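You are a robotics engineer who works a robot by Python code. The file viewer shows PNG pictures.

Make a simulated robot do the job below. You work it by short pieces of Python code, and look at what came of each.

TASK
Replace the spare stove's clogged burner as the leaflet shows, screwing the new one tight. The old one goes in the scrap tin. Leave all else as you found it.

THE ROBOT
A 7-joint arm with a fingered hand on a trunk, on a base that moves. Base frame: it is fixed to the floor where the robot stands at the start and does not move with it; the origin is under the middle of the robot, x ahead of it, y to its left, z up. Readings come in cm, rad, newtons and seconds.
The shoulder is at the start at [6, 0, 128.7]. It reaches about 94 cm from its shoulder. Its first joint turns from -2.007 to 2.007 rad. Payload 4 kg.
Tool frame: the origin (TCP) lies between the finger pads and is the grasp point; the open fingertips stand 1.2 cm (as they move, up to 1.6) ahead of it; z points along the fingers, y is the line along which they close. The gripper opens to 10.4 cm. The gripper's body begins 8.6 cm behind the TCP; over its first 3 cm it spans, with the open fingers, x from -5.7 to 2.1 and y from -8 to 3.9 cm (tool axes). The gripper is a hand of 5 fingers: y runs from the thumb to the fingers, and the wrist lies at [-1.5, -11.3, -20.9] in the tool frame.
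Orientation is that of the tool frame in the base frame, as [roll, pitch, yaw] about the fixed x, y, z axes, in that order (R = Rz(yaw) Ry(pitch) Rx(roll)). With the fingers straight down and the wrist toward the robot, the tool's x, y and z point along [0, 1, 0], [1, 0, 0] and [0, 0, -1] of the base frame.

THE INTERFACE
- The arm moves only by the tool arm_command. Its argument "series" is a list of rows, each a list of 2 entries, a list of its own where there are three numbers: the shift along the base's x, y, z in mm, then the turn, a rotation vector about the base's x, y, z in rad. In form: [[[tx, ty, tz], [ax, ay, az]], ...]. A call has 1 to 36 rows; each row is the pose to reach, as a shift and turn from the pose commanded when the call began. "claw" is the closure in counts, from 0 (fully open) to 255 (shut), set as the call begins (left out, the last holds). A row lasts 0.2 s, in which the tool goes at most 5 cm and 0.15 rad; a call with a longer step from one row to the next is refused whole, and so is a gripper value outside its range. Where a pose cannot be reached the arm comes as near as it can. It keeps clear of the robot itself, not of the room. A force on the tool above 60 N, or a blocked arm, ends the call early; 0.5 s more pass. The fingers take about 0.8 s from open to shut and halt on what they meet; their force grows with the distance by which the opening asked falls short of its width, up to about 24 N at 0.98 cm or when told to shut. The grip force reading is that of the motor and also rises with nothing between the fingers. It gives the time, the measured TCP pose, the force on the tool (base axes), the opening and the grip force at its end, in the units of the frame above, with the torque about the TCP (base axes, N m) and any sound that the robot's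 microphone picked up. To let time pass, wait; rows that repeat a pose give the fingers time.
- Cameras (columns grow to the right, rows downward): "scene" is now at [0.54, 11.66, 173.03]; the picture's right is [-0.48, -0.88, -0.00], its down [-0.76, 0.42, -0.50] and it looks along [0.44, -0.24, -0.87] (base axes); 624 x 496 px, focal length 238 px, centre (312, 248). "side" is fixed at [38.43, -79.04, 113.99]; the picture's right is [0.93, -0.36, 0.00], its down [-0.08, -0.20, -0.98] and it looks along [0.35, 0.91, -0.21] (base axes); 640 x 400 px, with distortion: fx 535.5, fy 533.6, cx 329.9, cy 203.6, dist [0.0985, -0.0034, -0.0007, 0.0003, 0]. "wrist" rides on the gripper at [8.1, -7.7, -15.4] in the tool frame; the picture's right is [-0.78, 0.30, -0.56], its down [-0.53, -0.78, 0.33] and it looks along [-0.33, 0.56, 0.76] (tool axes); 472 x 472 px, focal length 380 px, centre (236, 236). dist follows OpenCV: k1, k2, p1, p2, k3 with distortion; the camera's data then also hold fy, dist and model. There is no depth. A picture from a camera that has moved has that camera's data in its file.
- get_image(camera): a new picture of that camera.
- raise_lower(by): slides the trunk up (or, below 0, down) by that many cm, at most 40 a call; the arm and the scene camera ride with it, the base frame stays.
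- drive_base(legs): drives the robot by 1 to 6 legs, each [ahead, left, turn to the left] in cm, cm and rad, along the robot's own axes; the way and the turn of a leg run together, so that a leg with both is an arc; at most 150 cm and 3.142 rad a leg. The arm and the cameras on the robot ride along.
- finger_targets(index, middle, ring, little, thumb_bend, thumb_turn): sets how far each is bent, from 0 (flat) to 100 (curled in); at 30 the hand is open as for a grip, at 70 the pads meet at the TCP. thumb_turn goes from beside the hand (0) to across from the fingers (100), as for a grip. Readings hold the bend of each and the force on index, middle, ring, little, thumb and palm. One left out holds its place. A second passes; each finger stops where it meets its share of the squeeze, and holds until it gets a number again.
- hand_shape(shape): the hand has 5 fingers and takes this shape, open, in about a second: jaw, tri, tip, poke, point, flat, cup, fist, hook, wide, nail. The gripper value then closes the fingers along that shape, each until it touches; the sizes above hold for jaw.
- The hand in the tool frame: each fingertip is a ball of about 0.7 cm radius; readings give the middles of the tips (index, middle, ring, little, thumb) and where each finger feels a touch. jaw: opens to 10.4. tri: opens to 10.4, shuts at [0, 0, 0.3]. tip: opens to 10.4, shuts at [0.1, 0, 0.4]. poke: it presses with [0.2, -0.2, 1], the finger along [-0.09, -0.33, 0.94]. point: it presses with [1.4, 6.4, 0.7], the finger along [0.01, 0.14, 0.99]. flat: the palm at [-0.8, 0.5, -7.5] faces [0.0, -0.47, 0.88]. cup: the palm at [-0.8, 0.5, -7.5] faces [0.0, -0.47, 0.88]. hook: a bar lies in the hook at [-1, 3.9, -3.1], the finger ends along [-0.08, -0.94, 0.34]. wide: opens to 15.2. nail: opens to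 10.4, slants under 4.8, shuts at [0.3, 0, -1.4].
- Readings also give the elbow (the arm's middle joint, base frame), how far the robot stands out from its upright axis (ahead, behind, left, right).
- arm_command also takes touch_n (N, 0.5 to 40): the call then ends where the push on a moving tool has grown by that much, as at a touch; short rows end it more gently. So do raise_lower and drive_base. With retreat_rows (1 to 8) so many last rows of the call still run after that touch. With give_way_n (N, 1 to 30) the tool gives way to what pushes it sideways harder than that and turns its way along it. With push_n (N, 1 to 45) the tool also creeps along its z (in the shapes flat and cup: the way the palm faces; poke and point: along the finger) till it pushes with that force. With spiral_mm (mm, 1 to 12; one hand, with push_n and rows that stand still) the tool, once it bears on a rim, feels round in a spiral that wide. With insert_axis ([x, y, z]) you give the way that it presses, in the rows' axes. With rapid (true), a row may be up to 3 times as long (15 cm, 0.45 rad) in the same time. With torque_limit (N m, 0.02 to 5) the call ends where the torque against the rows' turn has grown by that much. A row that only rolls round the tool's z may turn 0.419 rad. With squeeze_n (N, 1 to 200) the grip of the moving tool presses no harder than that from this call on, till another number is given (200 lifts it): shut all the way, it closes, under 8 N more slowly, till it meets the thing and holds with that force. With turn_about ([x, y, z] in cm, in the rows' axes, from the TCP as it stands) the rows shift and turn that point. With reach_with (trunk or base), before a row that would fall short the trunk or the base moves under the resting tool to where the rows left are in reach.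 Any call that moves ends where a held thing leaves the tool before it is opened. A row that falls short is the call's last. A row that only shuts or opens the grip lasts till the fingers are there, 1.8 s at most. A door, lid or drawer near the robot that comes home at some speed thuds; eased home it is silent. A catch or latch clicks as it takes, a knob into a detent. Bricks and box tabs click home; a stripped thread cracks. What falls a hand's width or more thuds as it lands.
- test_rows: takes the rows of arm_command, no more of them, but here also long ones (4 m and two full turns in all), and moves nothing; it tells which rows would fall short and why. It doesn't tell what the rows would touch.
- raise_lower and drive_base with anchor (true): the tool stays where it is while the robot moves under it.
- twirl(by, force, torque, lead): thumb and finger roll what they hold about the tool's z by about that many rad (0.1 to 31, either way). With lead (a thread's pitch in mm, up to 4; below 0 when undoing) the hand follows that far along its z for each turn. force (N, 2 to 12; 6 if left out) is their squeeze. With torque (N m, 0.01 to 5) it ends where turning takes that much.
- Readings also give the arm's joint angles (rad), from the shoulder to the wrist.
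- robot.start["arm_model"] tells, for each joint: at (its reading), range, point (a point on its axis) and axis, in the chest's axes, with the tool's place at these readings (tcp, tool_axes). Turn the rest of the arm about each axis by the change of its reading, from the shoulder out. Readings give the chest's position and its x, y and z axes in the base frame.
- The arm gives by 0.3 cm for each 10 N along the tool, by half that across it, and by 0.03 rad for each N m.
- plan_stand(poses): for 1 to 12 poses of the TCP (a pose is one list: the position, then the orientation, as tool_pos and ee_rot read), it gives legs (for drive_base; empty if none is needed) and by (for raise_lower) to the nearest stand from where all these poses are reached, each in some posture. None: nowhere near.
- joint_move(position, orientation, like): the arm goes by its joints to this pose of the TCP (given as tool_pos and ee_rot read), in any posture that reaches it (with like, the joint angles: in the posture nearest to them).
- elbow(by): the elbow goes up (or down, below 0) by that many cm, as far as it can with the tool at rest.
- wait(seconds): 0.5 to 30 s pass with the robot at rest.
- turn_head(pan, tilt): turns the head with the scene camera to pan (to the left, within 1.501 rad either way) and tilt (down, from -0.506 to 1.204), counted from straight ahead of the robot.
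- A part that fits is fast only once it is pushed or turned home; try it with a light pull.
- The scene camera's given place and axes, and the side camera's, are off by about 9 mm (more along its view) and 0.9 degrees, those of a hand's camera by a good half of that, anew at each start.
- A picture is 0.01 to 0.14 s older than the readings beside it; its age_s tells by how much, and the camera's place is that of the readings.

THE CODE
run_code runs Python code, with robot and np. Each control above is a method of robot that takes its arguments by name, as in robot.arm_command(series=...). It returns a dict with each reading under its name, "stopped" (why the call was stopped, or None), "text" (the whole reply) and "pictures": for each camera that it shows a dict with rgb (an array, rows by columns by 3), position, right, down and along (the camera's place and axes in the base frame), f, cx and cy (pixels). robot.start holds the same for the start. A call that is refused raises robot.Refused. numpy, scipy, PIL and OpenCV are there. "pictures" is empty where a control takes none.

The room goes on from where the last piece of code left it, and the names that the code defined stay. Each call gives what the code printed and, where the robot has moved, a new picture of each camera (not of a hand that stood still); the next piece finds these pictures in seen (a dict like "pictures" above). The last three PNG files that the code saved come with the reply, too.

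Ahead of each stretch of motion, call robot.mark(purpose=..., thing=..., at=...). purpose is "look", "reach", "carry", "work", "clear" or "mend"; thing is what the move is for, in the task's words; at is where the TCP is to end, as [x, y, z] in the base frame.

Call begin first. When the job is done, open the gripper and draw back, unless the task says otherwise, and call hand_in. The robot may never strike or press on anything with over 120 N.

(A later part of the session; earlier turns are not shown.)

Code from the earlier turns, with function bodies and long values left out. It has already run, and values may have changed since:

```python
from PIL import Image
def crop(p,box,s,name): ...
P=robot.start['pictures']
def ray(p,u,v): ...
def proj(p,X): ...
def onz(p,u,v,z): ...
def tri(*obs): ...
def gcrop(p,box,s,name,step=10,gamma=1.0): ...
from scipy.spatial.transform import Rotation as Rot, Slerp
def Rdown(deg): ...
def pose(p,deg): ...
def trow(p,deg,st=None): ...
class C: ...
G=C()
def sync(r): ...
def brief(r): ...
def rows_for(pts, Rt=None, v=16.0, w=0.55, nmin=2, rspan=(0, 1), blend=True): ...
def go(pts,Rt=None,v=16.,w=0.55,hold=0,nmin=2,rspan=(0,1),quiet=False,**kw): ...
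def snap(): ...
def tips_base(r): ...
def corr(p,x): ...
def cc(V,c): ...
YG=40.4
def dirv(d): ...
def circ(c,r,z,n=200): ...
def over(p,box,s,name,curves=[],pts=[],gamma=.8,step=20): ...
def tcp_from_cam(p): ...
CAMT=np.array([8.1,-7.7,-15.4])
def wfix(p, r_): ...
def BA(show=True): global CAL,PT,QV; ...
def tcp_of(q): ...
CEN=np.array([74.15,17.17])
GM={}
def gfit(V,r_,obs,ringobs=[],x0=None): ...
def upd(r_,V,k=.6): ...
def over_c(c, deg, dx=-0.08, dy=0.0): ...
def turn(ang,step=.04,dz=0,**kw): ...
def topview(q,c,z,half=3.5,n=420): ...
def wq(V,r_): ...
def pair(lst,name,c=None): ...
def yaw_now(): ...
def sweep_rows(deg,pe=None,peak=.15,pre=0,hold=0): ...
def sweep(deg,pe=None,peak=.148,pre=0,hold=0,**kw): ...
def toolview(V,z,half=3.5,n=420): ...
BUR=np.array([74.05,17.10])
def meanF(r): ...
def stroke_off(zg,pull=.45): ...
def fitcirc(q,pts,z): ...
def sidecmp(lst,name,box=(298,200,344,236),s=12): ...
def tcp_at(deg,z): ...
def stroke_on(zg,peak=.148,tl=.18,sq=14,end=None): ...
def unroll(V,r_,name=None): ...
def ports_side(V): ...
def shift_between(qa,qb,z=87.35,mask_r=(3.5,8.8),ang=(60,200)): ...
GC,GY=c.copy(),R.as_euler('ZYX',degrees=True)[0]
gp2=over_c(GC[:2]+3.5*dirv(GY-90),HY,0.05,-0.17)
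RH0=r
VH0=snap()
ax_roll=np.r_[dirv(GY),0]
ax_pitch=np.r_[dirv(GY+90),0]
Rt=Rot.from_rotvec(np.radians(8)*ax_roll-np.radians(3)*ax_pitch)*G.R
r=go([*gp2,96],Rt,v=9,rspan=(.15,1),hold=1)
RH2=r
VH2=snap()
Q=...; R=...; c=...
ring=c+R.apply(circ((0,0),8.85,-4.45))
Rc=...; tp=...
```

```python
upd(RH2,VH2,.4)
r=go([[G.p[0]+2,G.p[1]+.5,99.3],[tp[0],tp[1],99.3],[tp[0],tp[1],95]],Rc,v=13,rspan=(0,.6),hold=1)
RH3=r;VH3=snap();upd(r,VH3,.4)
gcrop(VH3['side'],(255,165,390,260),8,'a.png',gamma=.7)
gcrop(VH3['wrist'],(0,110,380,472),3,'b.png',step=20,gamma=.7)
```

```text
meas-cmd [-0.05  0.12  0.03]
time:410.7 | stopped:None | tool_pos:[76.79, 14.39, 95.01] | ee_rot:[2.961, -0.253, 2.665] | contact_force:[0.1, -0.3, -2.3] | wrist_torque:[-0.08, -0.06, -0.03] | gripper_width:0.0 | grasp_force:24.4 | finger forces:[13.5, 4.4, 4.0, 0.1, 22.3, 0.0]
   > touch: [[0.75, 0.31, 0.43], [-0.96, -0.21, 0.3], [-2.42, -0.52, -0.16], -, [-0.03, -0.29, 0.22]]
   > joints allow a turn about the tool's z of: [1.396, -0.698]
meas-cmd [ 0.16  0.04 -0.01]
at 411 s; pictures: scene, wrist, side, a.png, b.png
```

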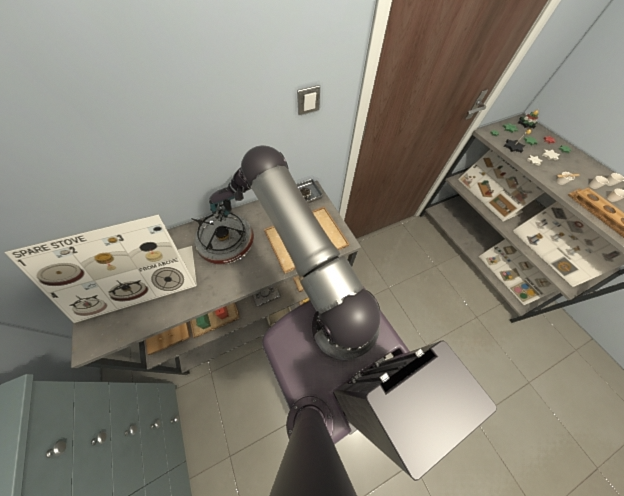

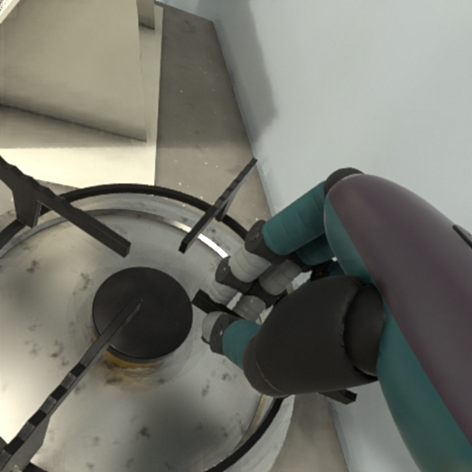

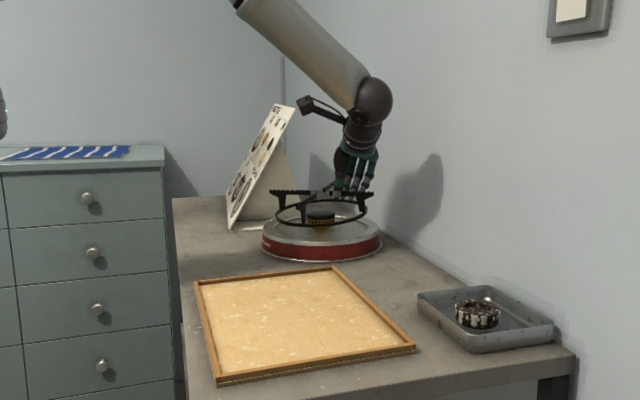

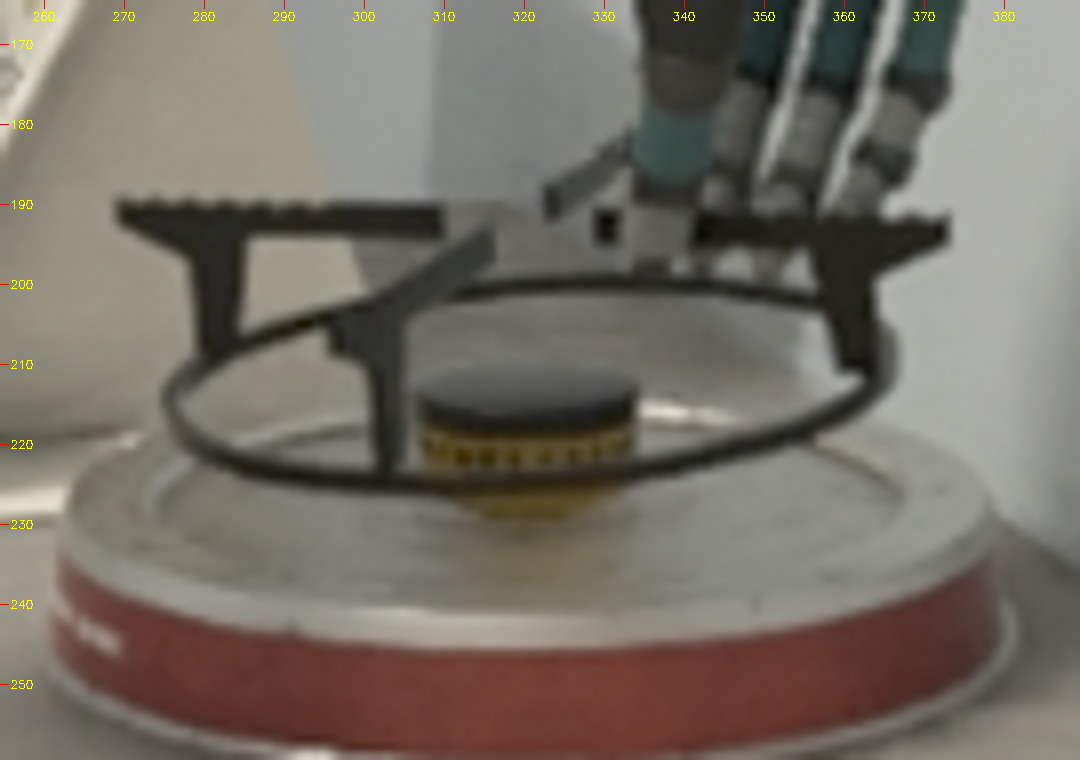

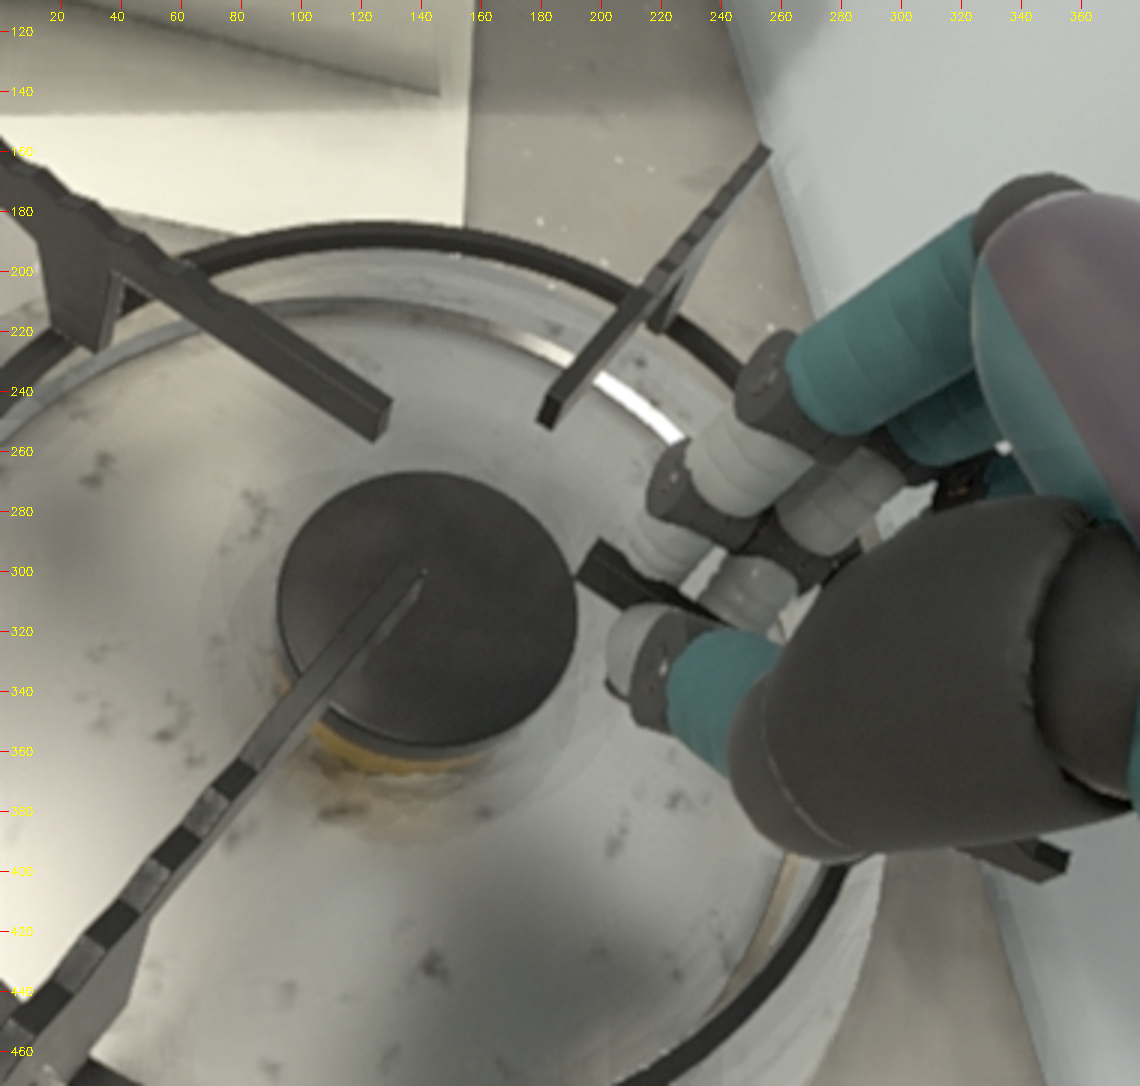

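```python
c,R,Q=gfit(VH3,RH3,[('wrist','i-+',(128.2,243.5)),('wrist','a++',(255.2,158.2)),('wrist','i++',(183.5,242.2)),('wrist','i--',(137.8,298.2)),('wrist','i+-',(198.5,290.5)),('wrist','a+-',(355.5,395.5)),
 ('side','a-+',(269.1,189.5)),('side','i-+',(309.8,190.1)),('side','a+-',(373.3,191.4)),('side','i+-',(328.9,190.8)),('side','a--',(295.4,204.3)),('side','i--',(315.8,192.8)),('side','i++',(322.8,187.9))],
 [('side',(276,214.5)),('side',(365.3,208.5)),('side',(314.5,225.1)),('side',(329.5,199.9)),('wrist',(126,188.2)),('wrist',(259.5,431))],x0=np.r_[74,17,95,0,0,0])
ring=c+R.apply(circ((0,0),8.85,-4.45));print(ring[np.argmin(ring[:,2])].round(2),'ring centre',(c+R.apply([0,0,-4.45])).round(2))
e=[(420,470),(278,600),(578,625),(440,747),(330,500),(535,515),(535,715),(335,705)]
print('cap seen at',fitcirc(Q['wrist'],[(x/3-.5,110+y/3-.5) for x,y in e],90.47))
print('tcp',tcp_of(Q['wrist']).round(2),G.p)
over(Q['side'],(255,165,390,260),8,'a.png',[ring,circ(BUR,9.25,87.85)],[c+R.apply(GM[k]) for k in GM],step=10)
over(Q['wrist'],(0,110,380,472),3,'b.png',[ring,circ(BUR,9.25,87.85),circ(BUR,2.85,90.47)],[c+R.apply(GM[k]) for k in GM])
```

```text
centre top [73.77 16.89 95.14] ypr [47.6 -3.8 -2.4] rms 0.55
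[65.62 14.56 90.01] ring centre [74.11 16.98 90.71]
cap seen at (array([73.991, 16.97 ,  2.87 ]), np.float64(0.061))
tcp [76.65 14.42 94.96] [76.61414334 14.35976642 94.99683988]
at 411 s; pictures: a.png, b.png
```

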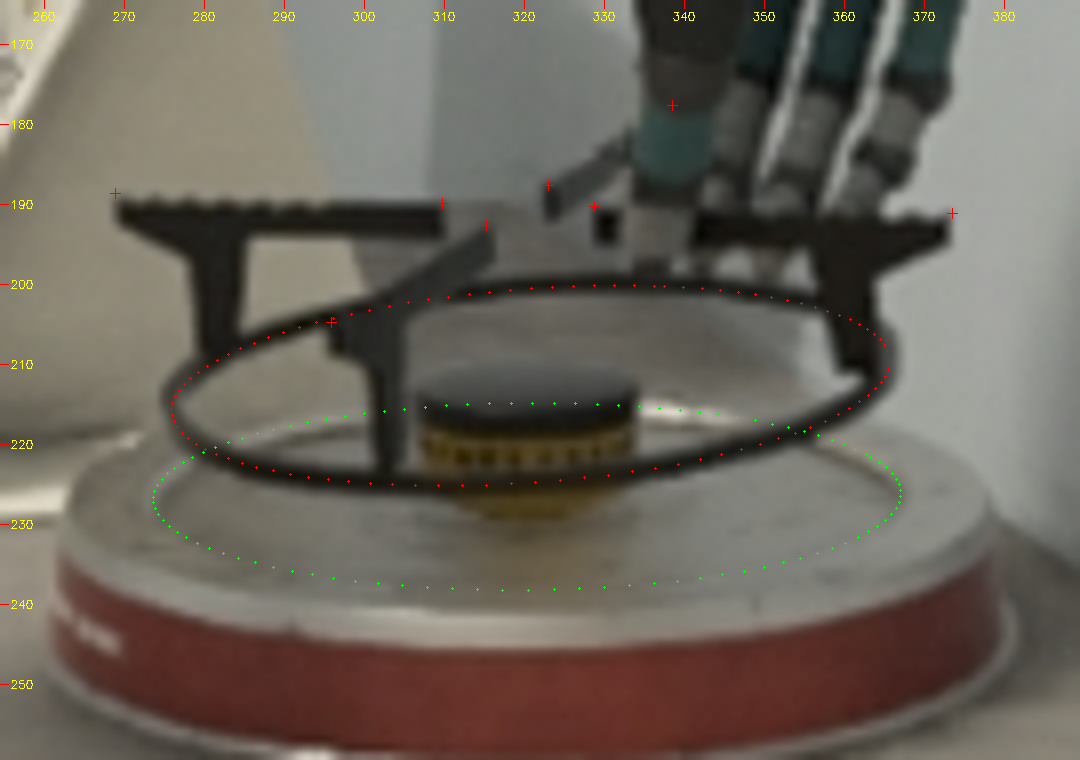

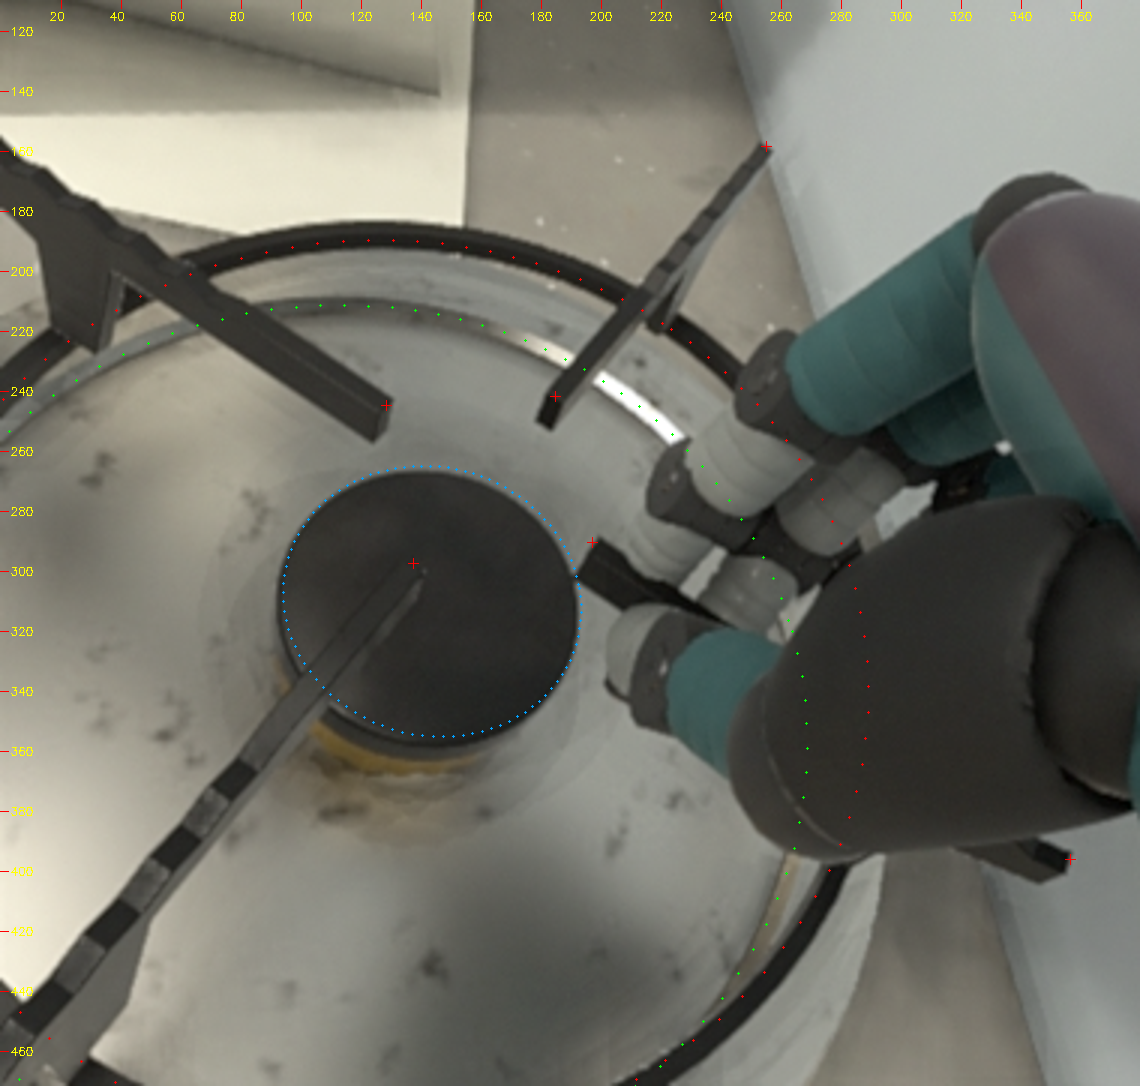

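```python
WELL=np.array([74.04,17.06])
Rg=Rot.from_euler('z',42,degrees=True)*R.inv(); Rc=Rg*G.R; off=Rg.apply(c-tcp_of(Q['wrist']))
G.p=tcp_of(Q['wrist'])
tp=np.r_[WELL,93.1]-off;print(tp,Rc.as_euler('xyz'))
r=go(tp,Rc,v=3,w=.25,hold=1,rspan=(0,.8))
RH4=r;VH4=snap()
gcrop(VH4['side'],(255,165,390,260),8,'a.png',gamma=.7)
gcrop(VH4['wrist'],(0,110,380,472),3,'b.png',step=20,gamma=.7)
```

```text
[76.64829719 14.32645802 92.74716944] [ 3.01859998 -0.31077842  2.5555966 ]
time:412.4 | stopped:None | tool_pos:[76.68, 14.42, 92.79] | ee_rot:[3.019, -0.317, 2.557] | contact_force:[0.7, 0.7, -2.7] | wrist_torque:[-0.08, -0.06, -0.01] | gripper_width:0.0 | grasp_force:24.4 | finger forces:[13.5, 4.3, 4.1, 0.0, 22.0, 0.0]
   > touch: [[0.83, 0.36, 0.38], [-0.89, -0.17, 0.29], [-2.44, -0.43, -0.34], -, [-0.02, -0.28, 0.28]]
   > joints allow a turn about the tool's z of: [1.222, -0.698]
at 412 s; pictures: scene, wrist, side, a.png, b.png
```

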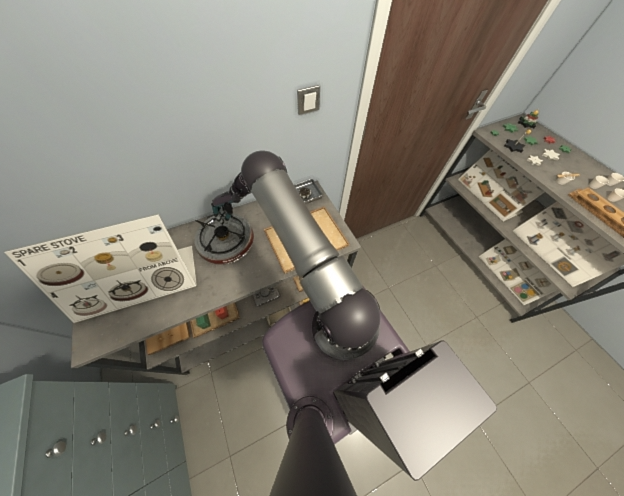

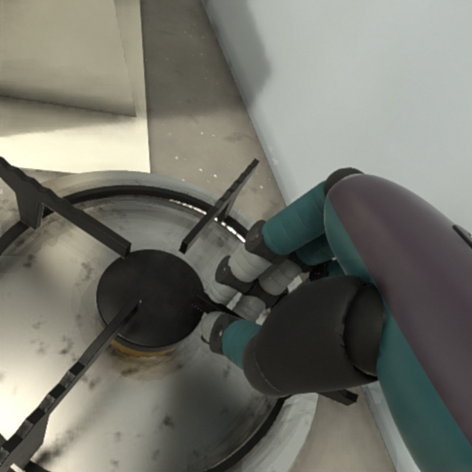

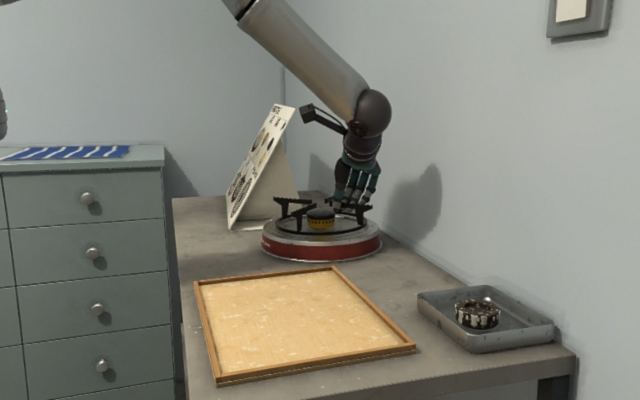

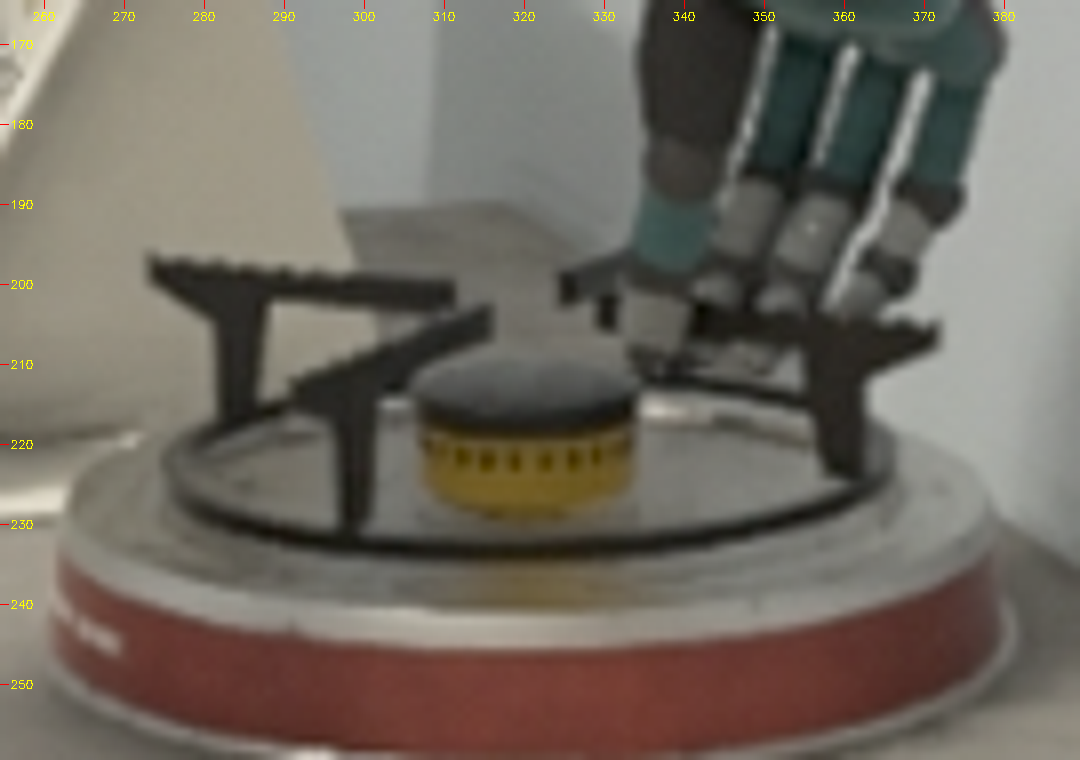

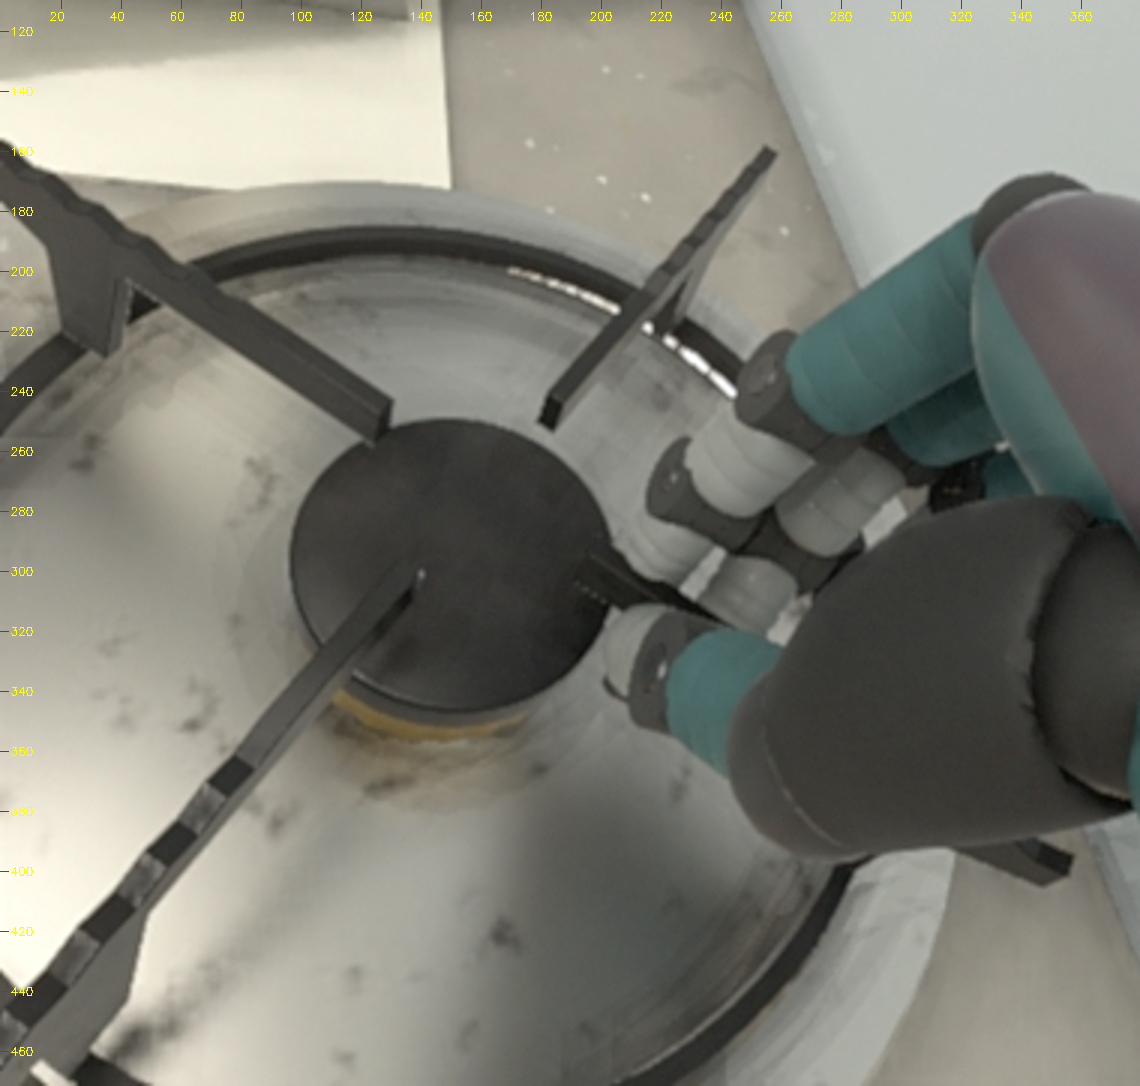

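```python
r=go([G.p[0],G.p[1],91.25],v=1.5,touch_n=4.5,hold=2)
RH5=r;VH5=snap()
sidecmp([P,VH5],'a.png',box=(255,185,390,255),s=6)
gcrop(VH5['wrist'],(0,110,380,472),3,'b.png',step=20,gamma=.7)
```

```text
time:414.6 | stopped:stopped in row 9: the force on the tool changed by as much as was asked; the commanded pose now lies on the row's line, as far along as the tool got | tool_pos:[76.7, 14.34, 91.65] | ee_rot:[3.017, -0.319, 2.559] | contact_force:[0.5, 0.3, -2.1] | wrist_torque:[-0.07, -0.07, -0.03] | gripper_width:0.0 | grasp_force:23.8 | finger forces:[13.9, 4.0, 4.3, 0.0, 22.0, 0.1]
   > touch: [[0.83, 0.4, 0.43], [-0.94, -0.26, 0.35], [-2.48, -0.49, -0.33], -, [-0.07, -0.35, 0.31]]
   > joints allow a turn about the tool's z of: [1.222, -0.524]
at 415 s; pictures: scene, wrist, side, a.png, b.png
```

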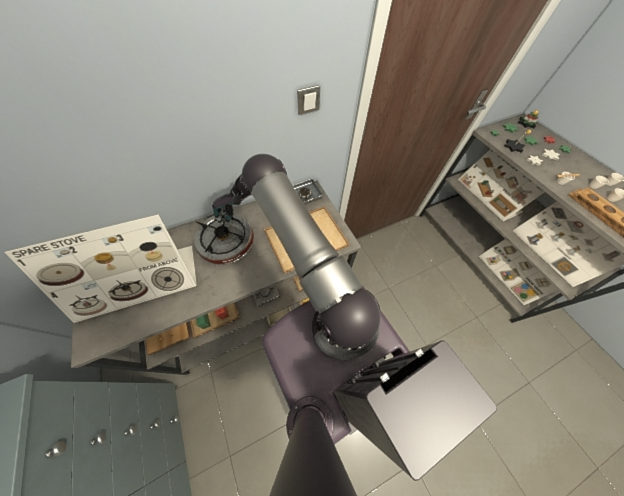

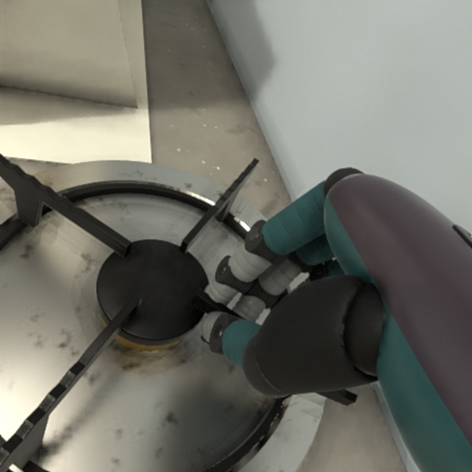

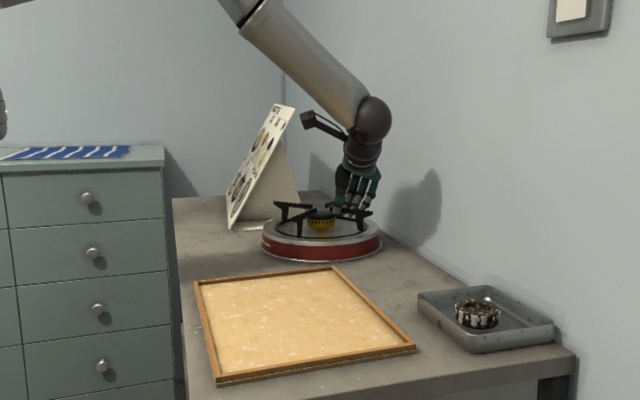

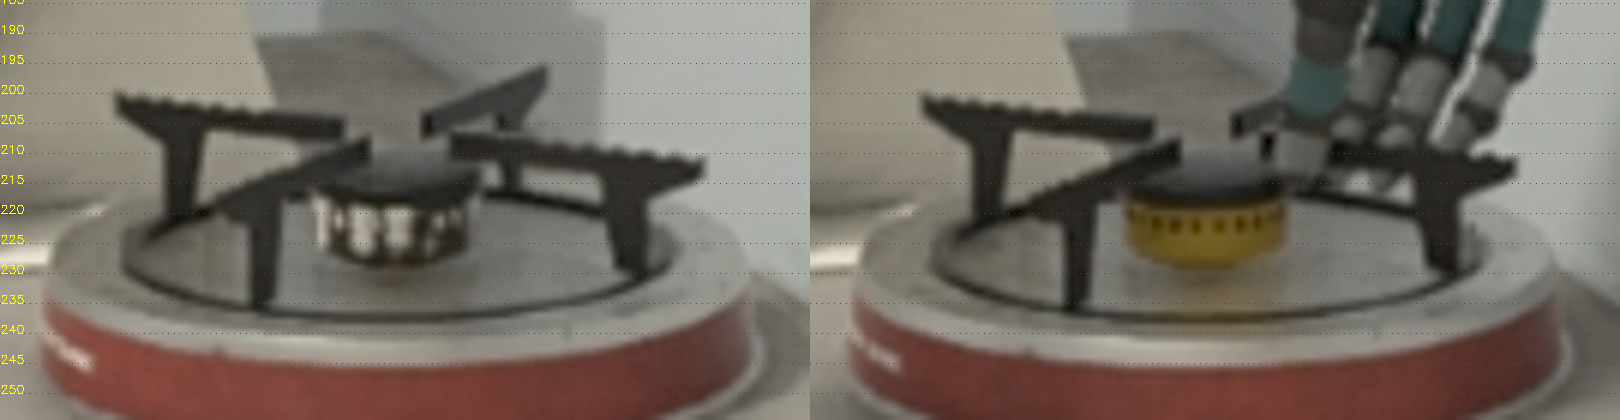

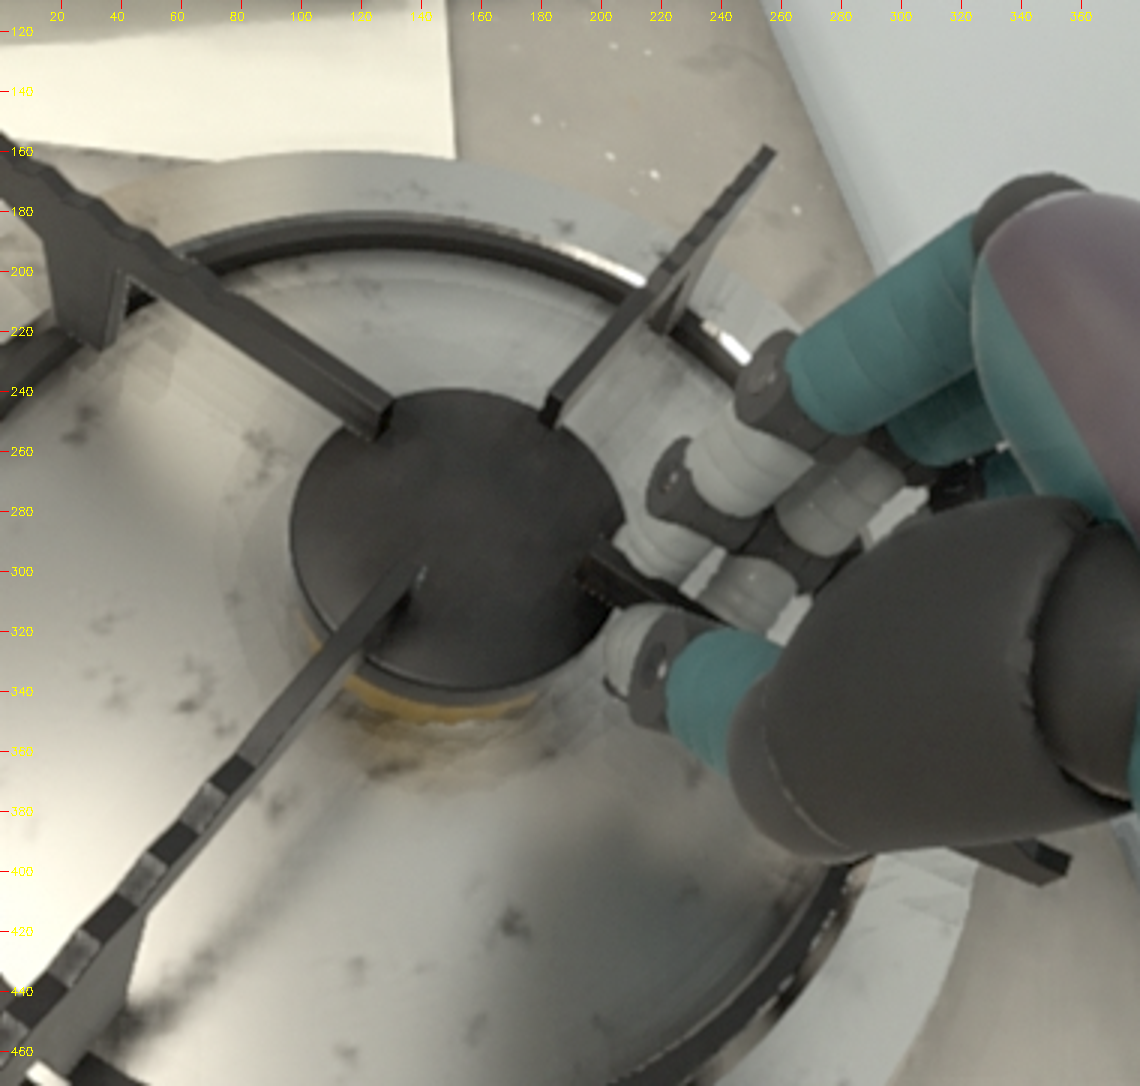

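```python
robot.mark(purpose='clear',thing='pan support',at=[55,-8,106])
r=robot.arm_command(series=[[[0,0,-.6],[0,0,0]]],claw=190); G.p=G.p-[0,0,.06]; brief(r)
r=go([[G.p[0],G.p[1],97],[68,6,103]],Rdown(34),v=12,rspan=(.3,1))
RF0=r;VF0=snap()
gcrop(VF0['wrist'],(0,55,280,335),4,'a.png',step=20,gamma=.7)
sidecmp([P,VF0],'b.png',box=(255,185,390,265),s=6)
```

```text
time:416.0 | stopped:None | tool_pos:[76.67, 14.32, 91.61] | ee_rot:[3.017, -0.321, 2.559] | contact_force:[0.5, -0.8, -0.7] | wrist_torque:[-0.02, -0.01, 0.01] | gripper_width:2.59 | grasp_force:0.0 | finger forces:[0.0, 0.0, 0.0, 0.0, 0.1, 0.0]
   > joints allow a turn about the tool's z of: [1.222, -0.524]
time:419.0 | stopped:None | tool_pos:[67.92, 6.0, 102.98] | ee_rot:[-3.139, 0.003, 2.163] | contact_force:[0.3, 1.2, -0.2] | wrist_torque:[-0.01, 0.0, 0.02] | gripper_width:2.61 | grasp_force:0.1 | finger forces:[0.0, 0.1, 0.0, 0.0, 0.1, 0.0]
   > joints allow a turn about the tool's z of: [3.665, -5.411]
at 419 s; pictures: scene, wrist, side, a.png, b.png
```

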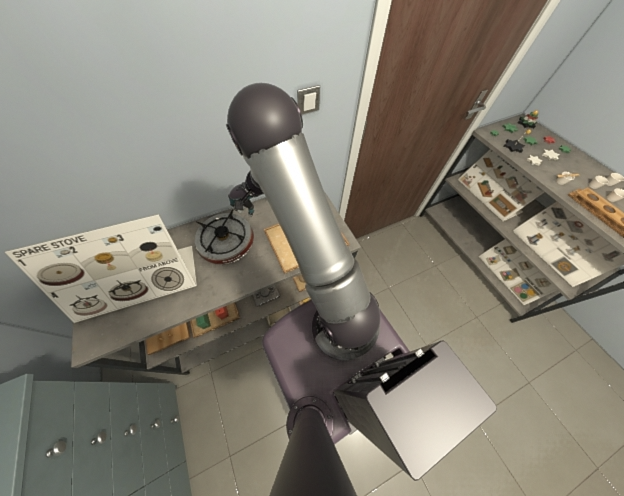

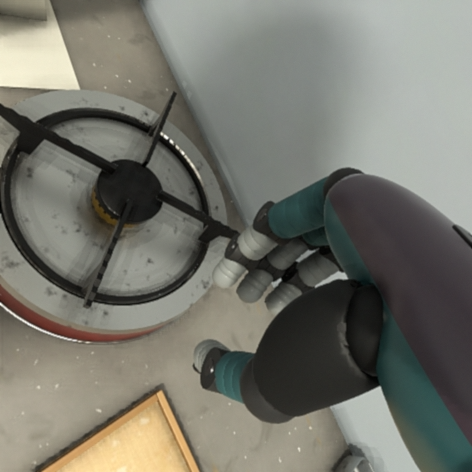

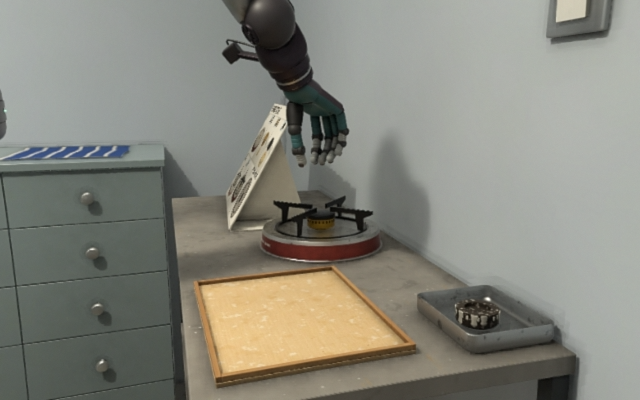

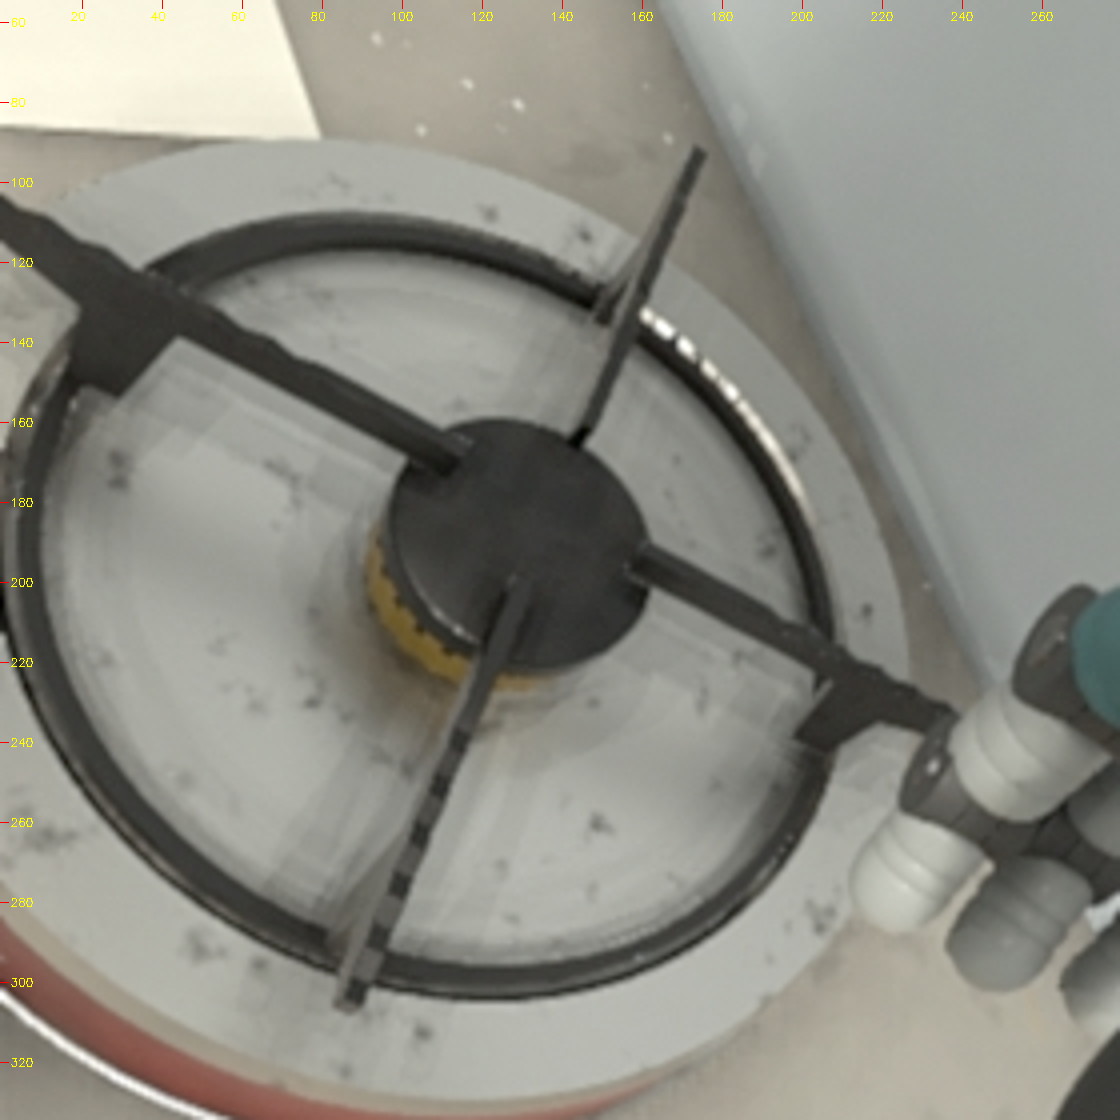

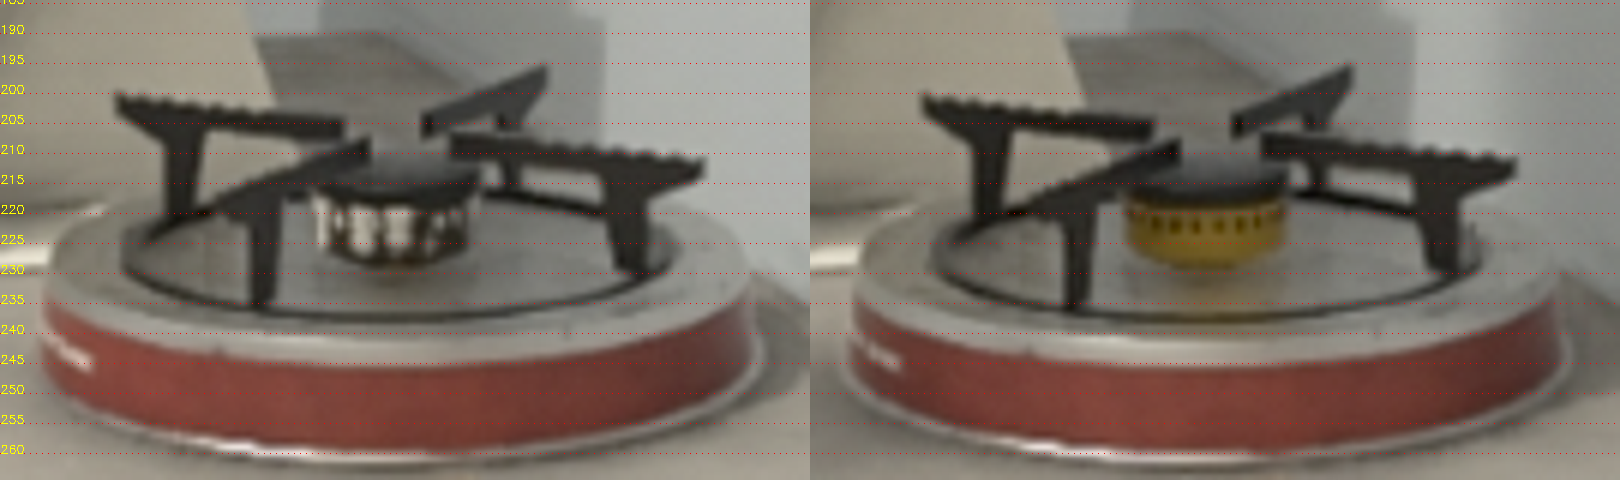

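```python
r=go([54,-9,106],Rdown(10),v=18,claw=0)
VF=snap()
A=P['side']['rgb'][90:400,150:600];B=VF['side']['rgb'][90:400,150:600]
Image.fromarray(np.concatenate([A,B],1)).resize((1800,620),Image.LANCZOS).save('a.png')
```

```text
time:421.3 | stopped:None | tool_pos:[53.85, -8.9, 106.04] | ee_rot:[3.139, 0.001, 1.748] | contact_force:[1.0, 0.4, 0.4] | wrist_torque:[0.02, 0.02, 0.0] | gripper_width:9.65 | grasp_force:0.1 | finger forces:[0.0, 0.1, 0.0, 0.0, 0.1, 0.1]
   > joints allow a turn about the tool's z of: [4.189, -5.585]
at 423 s; pictures: scene, wrist, side, a.png
```

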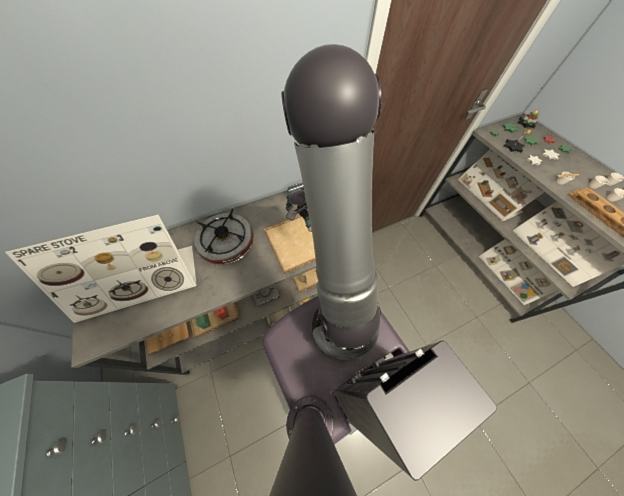

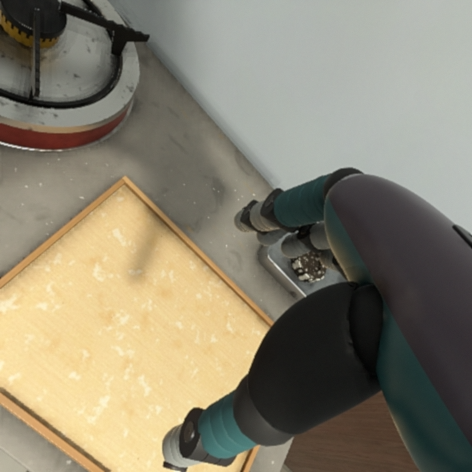

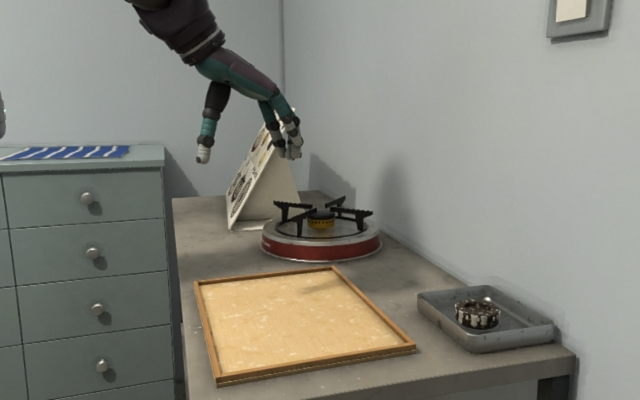

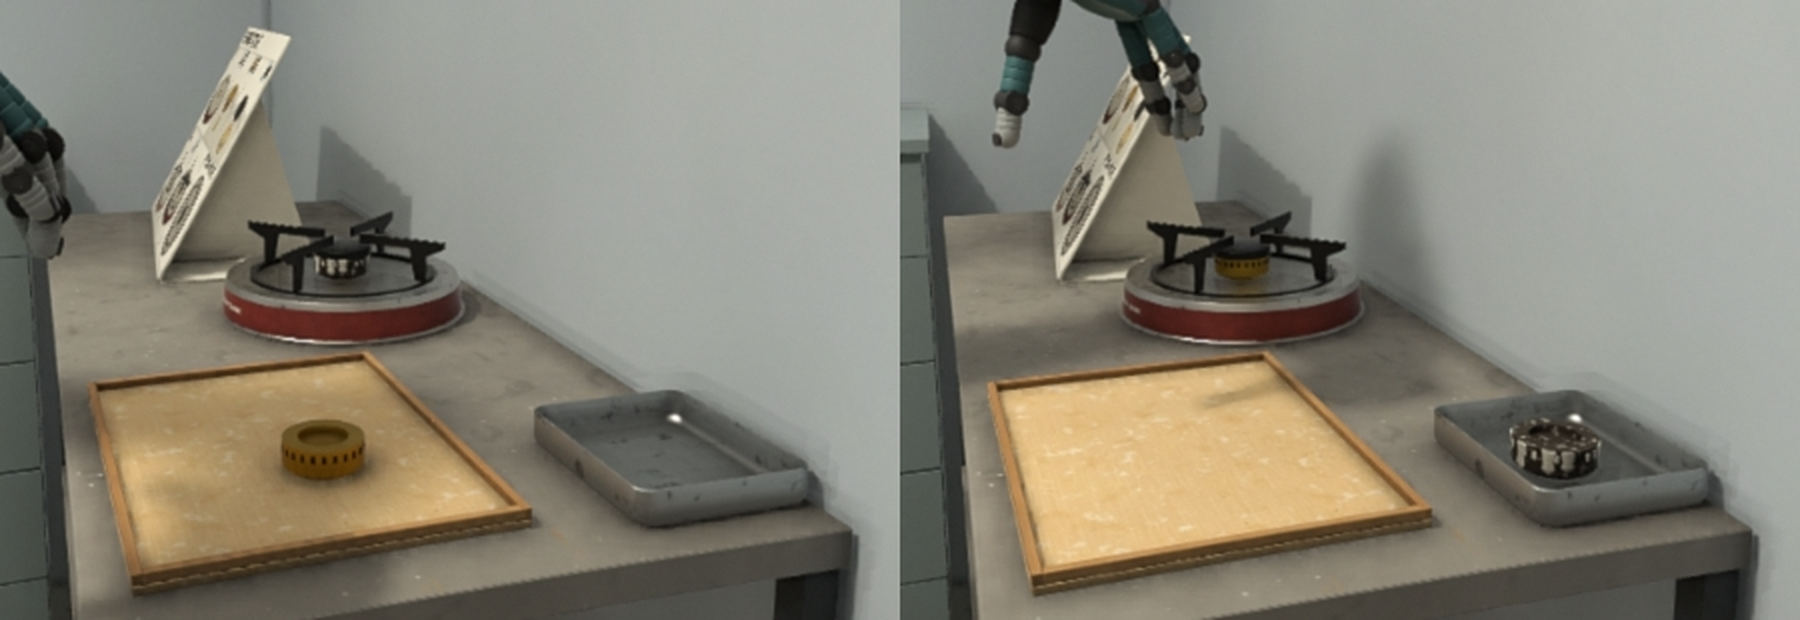

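Request:
hand_in()

```text
Handed in.
```

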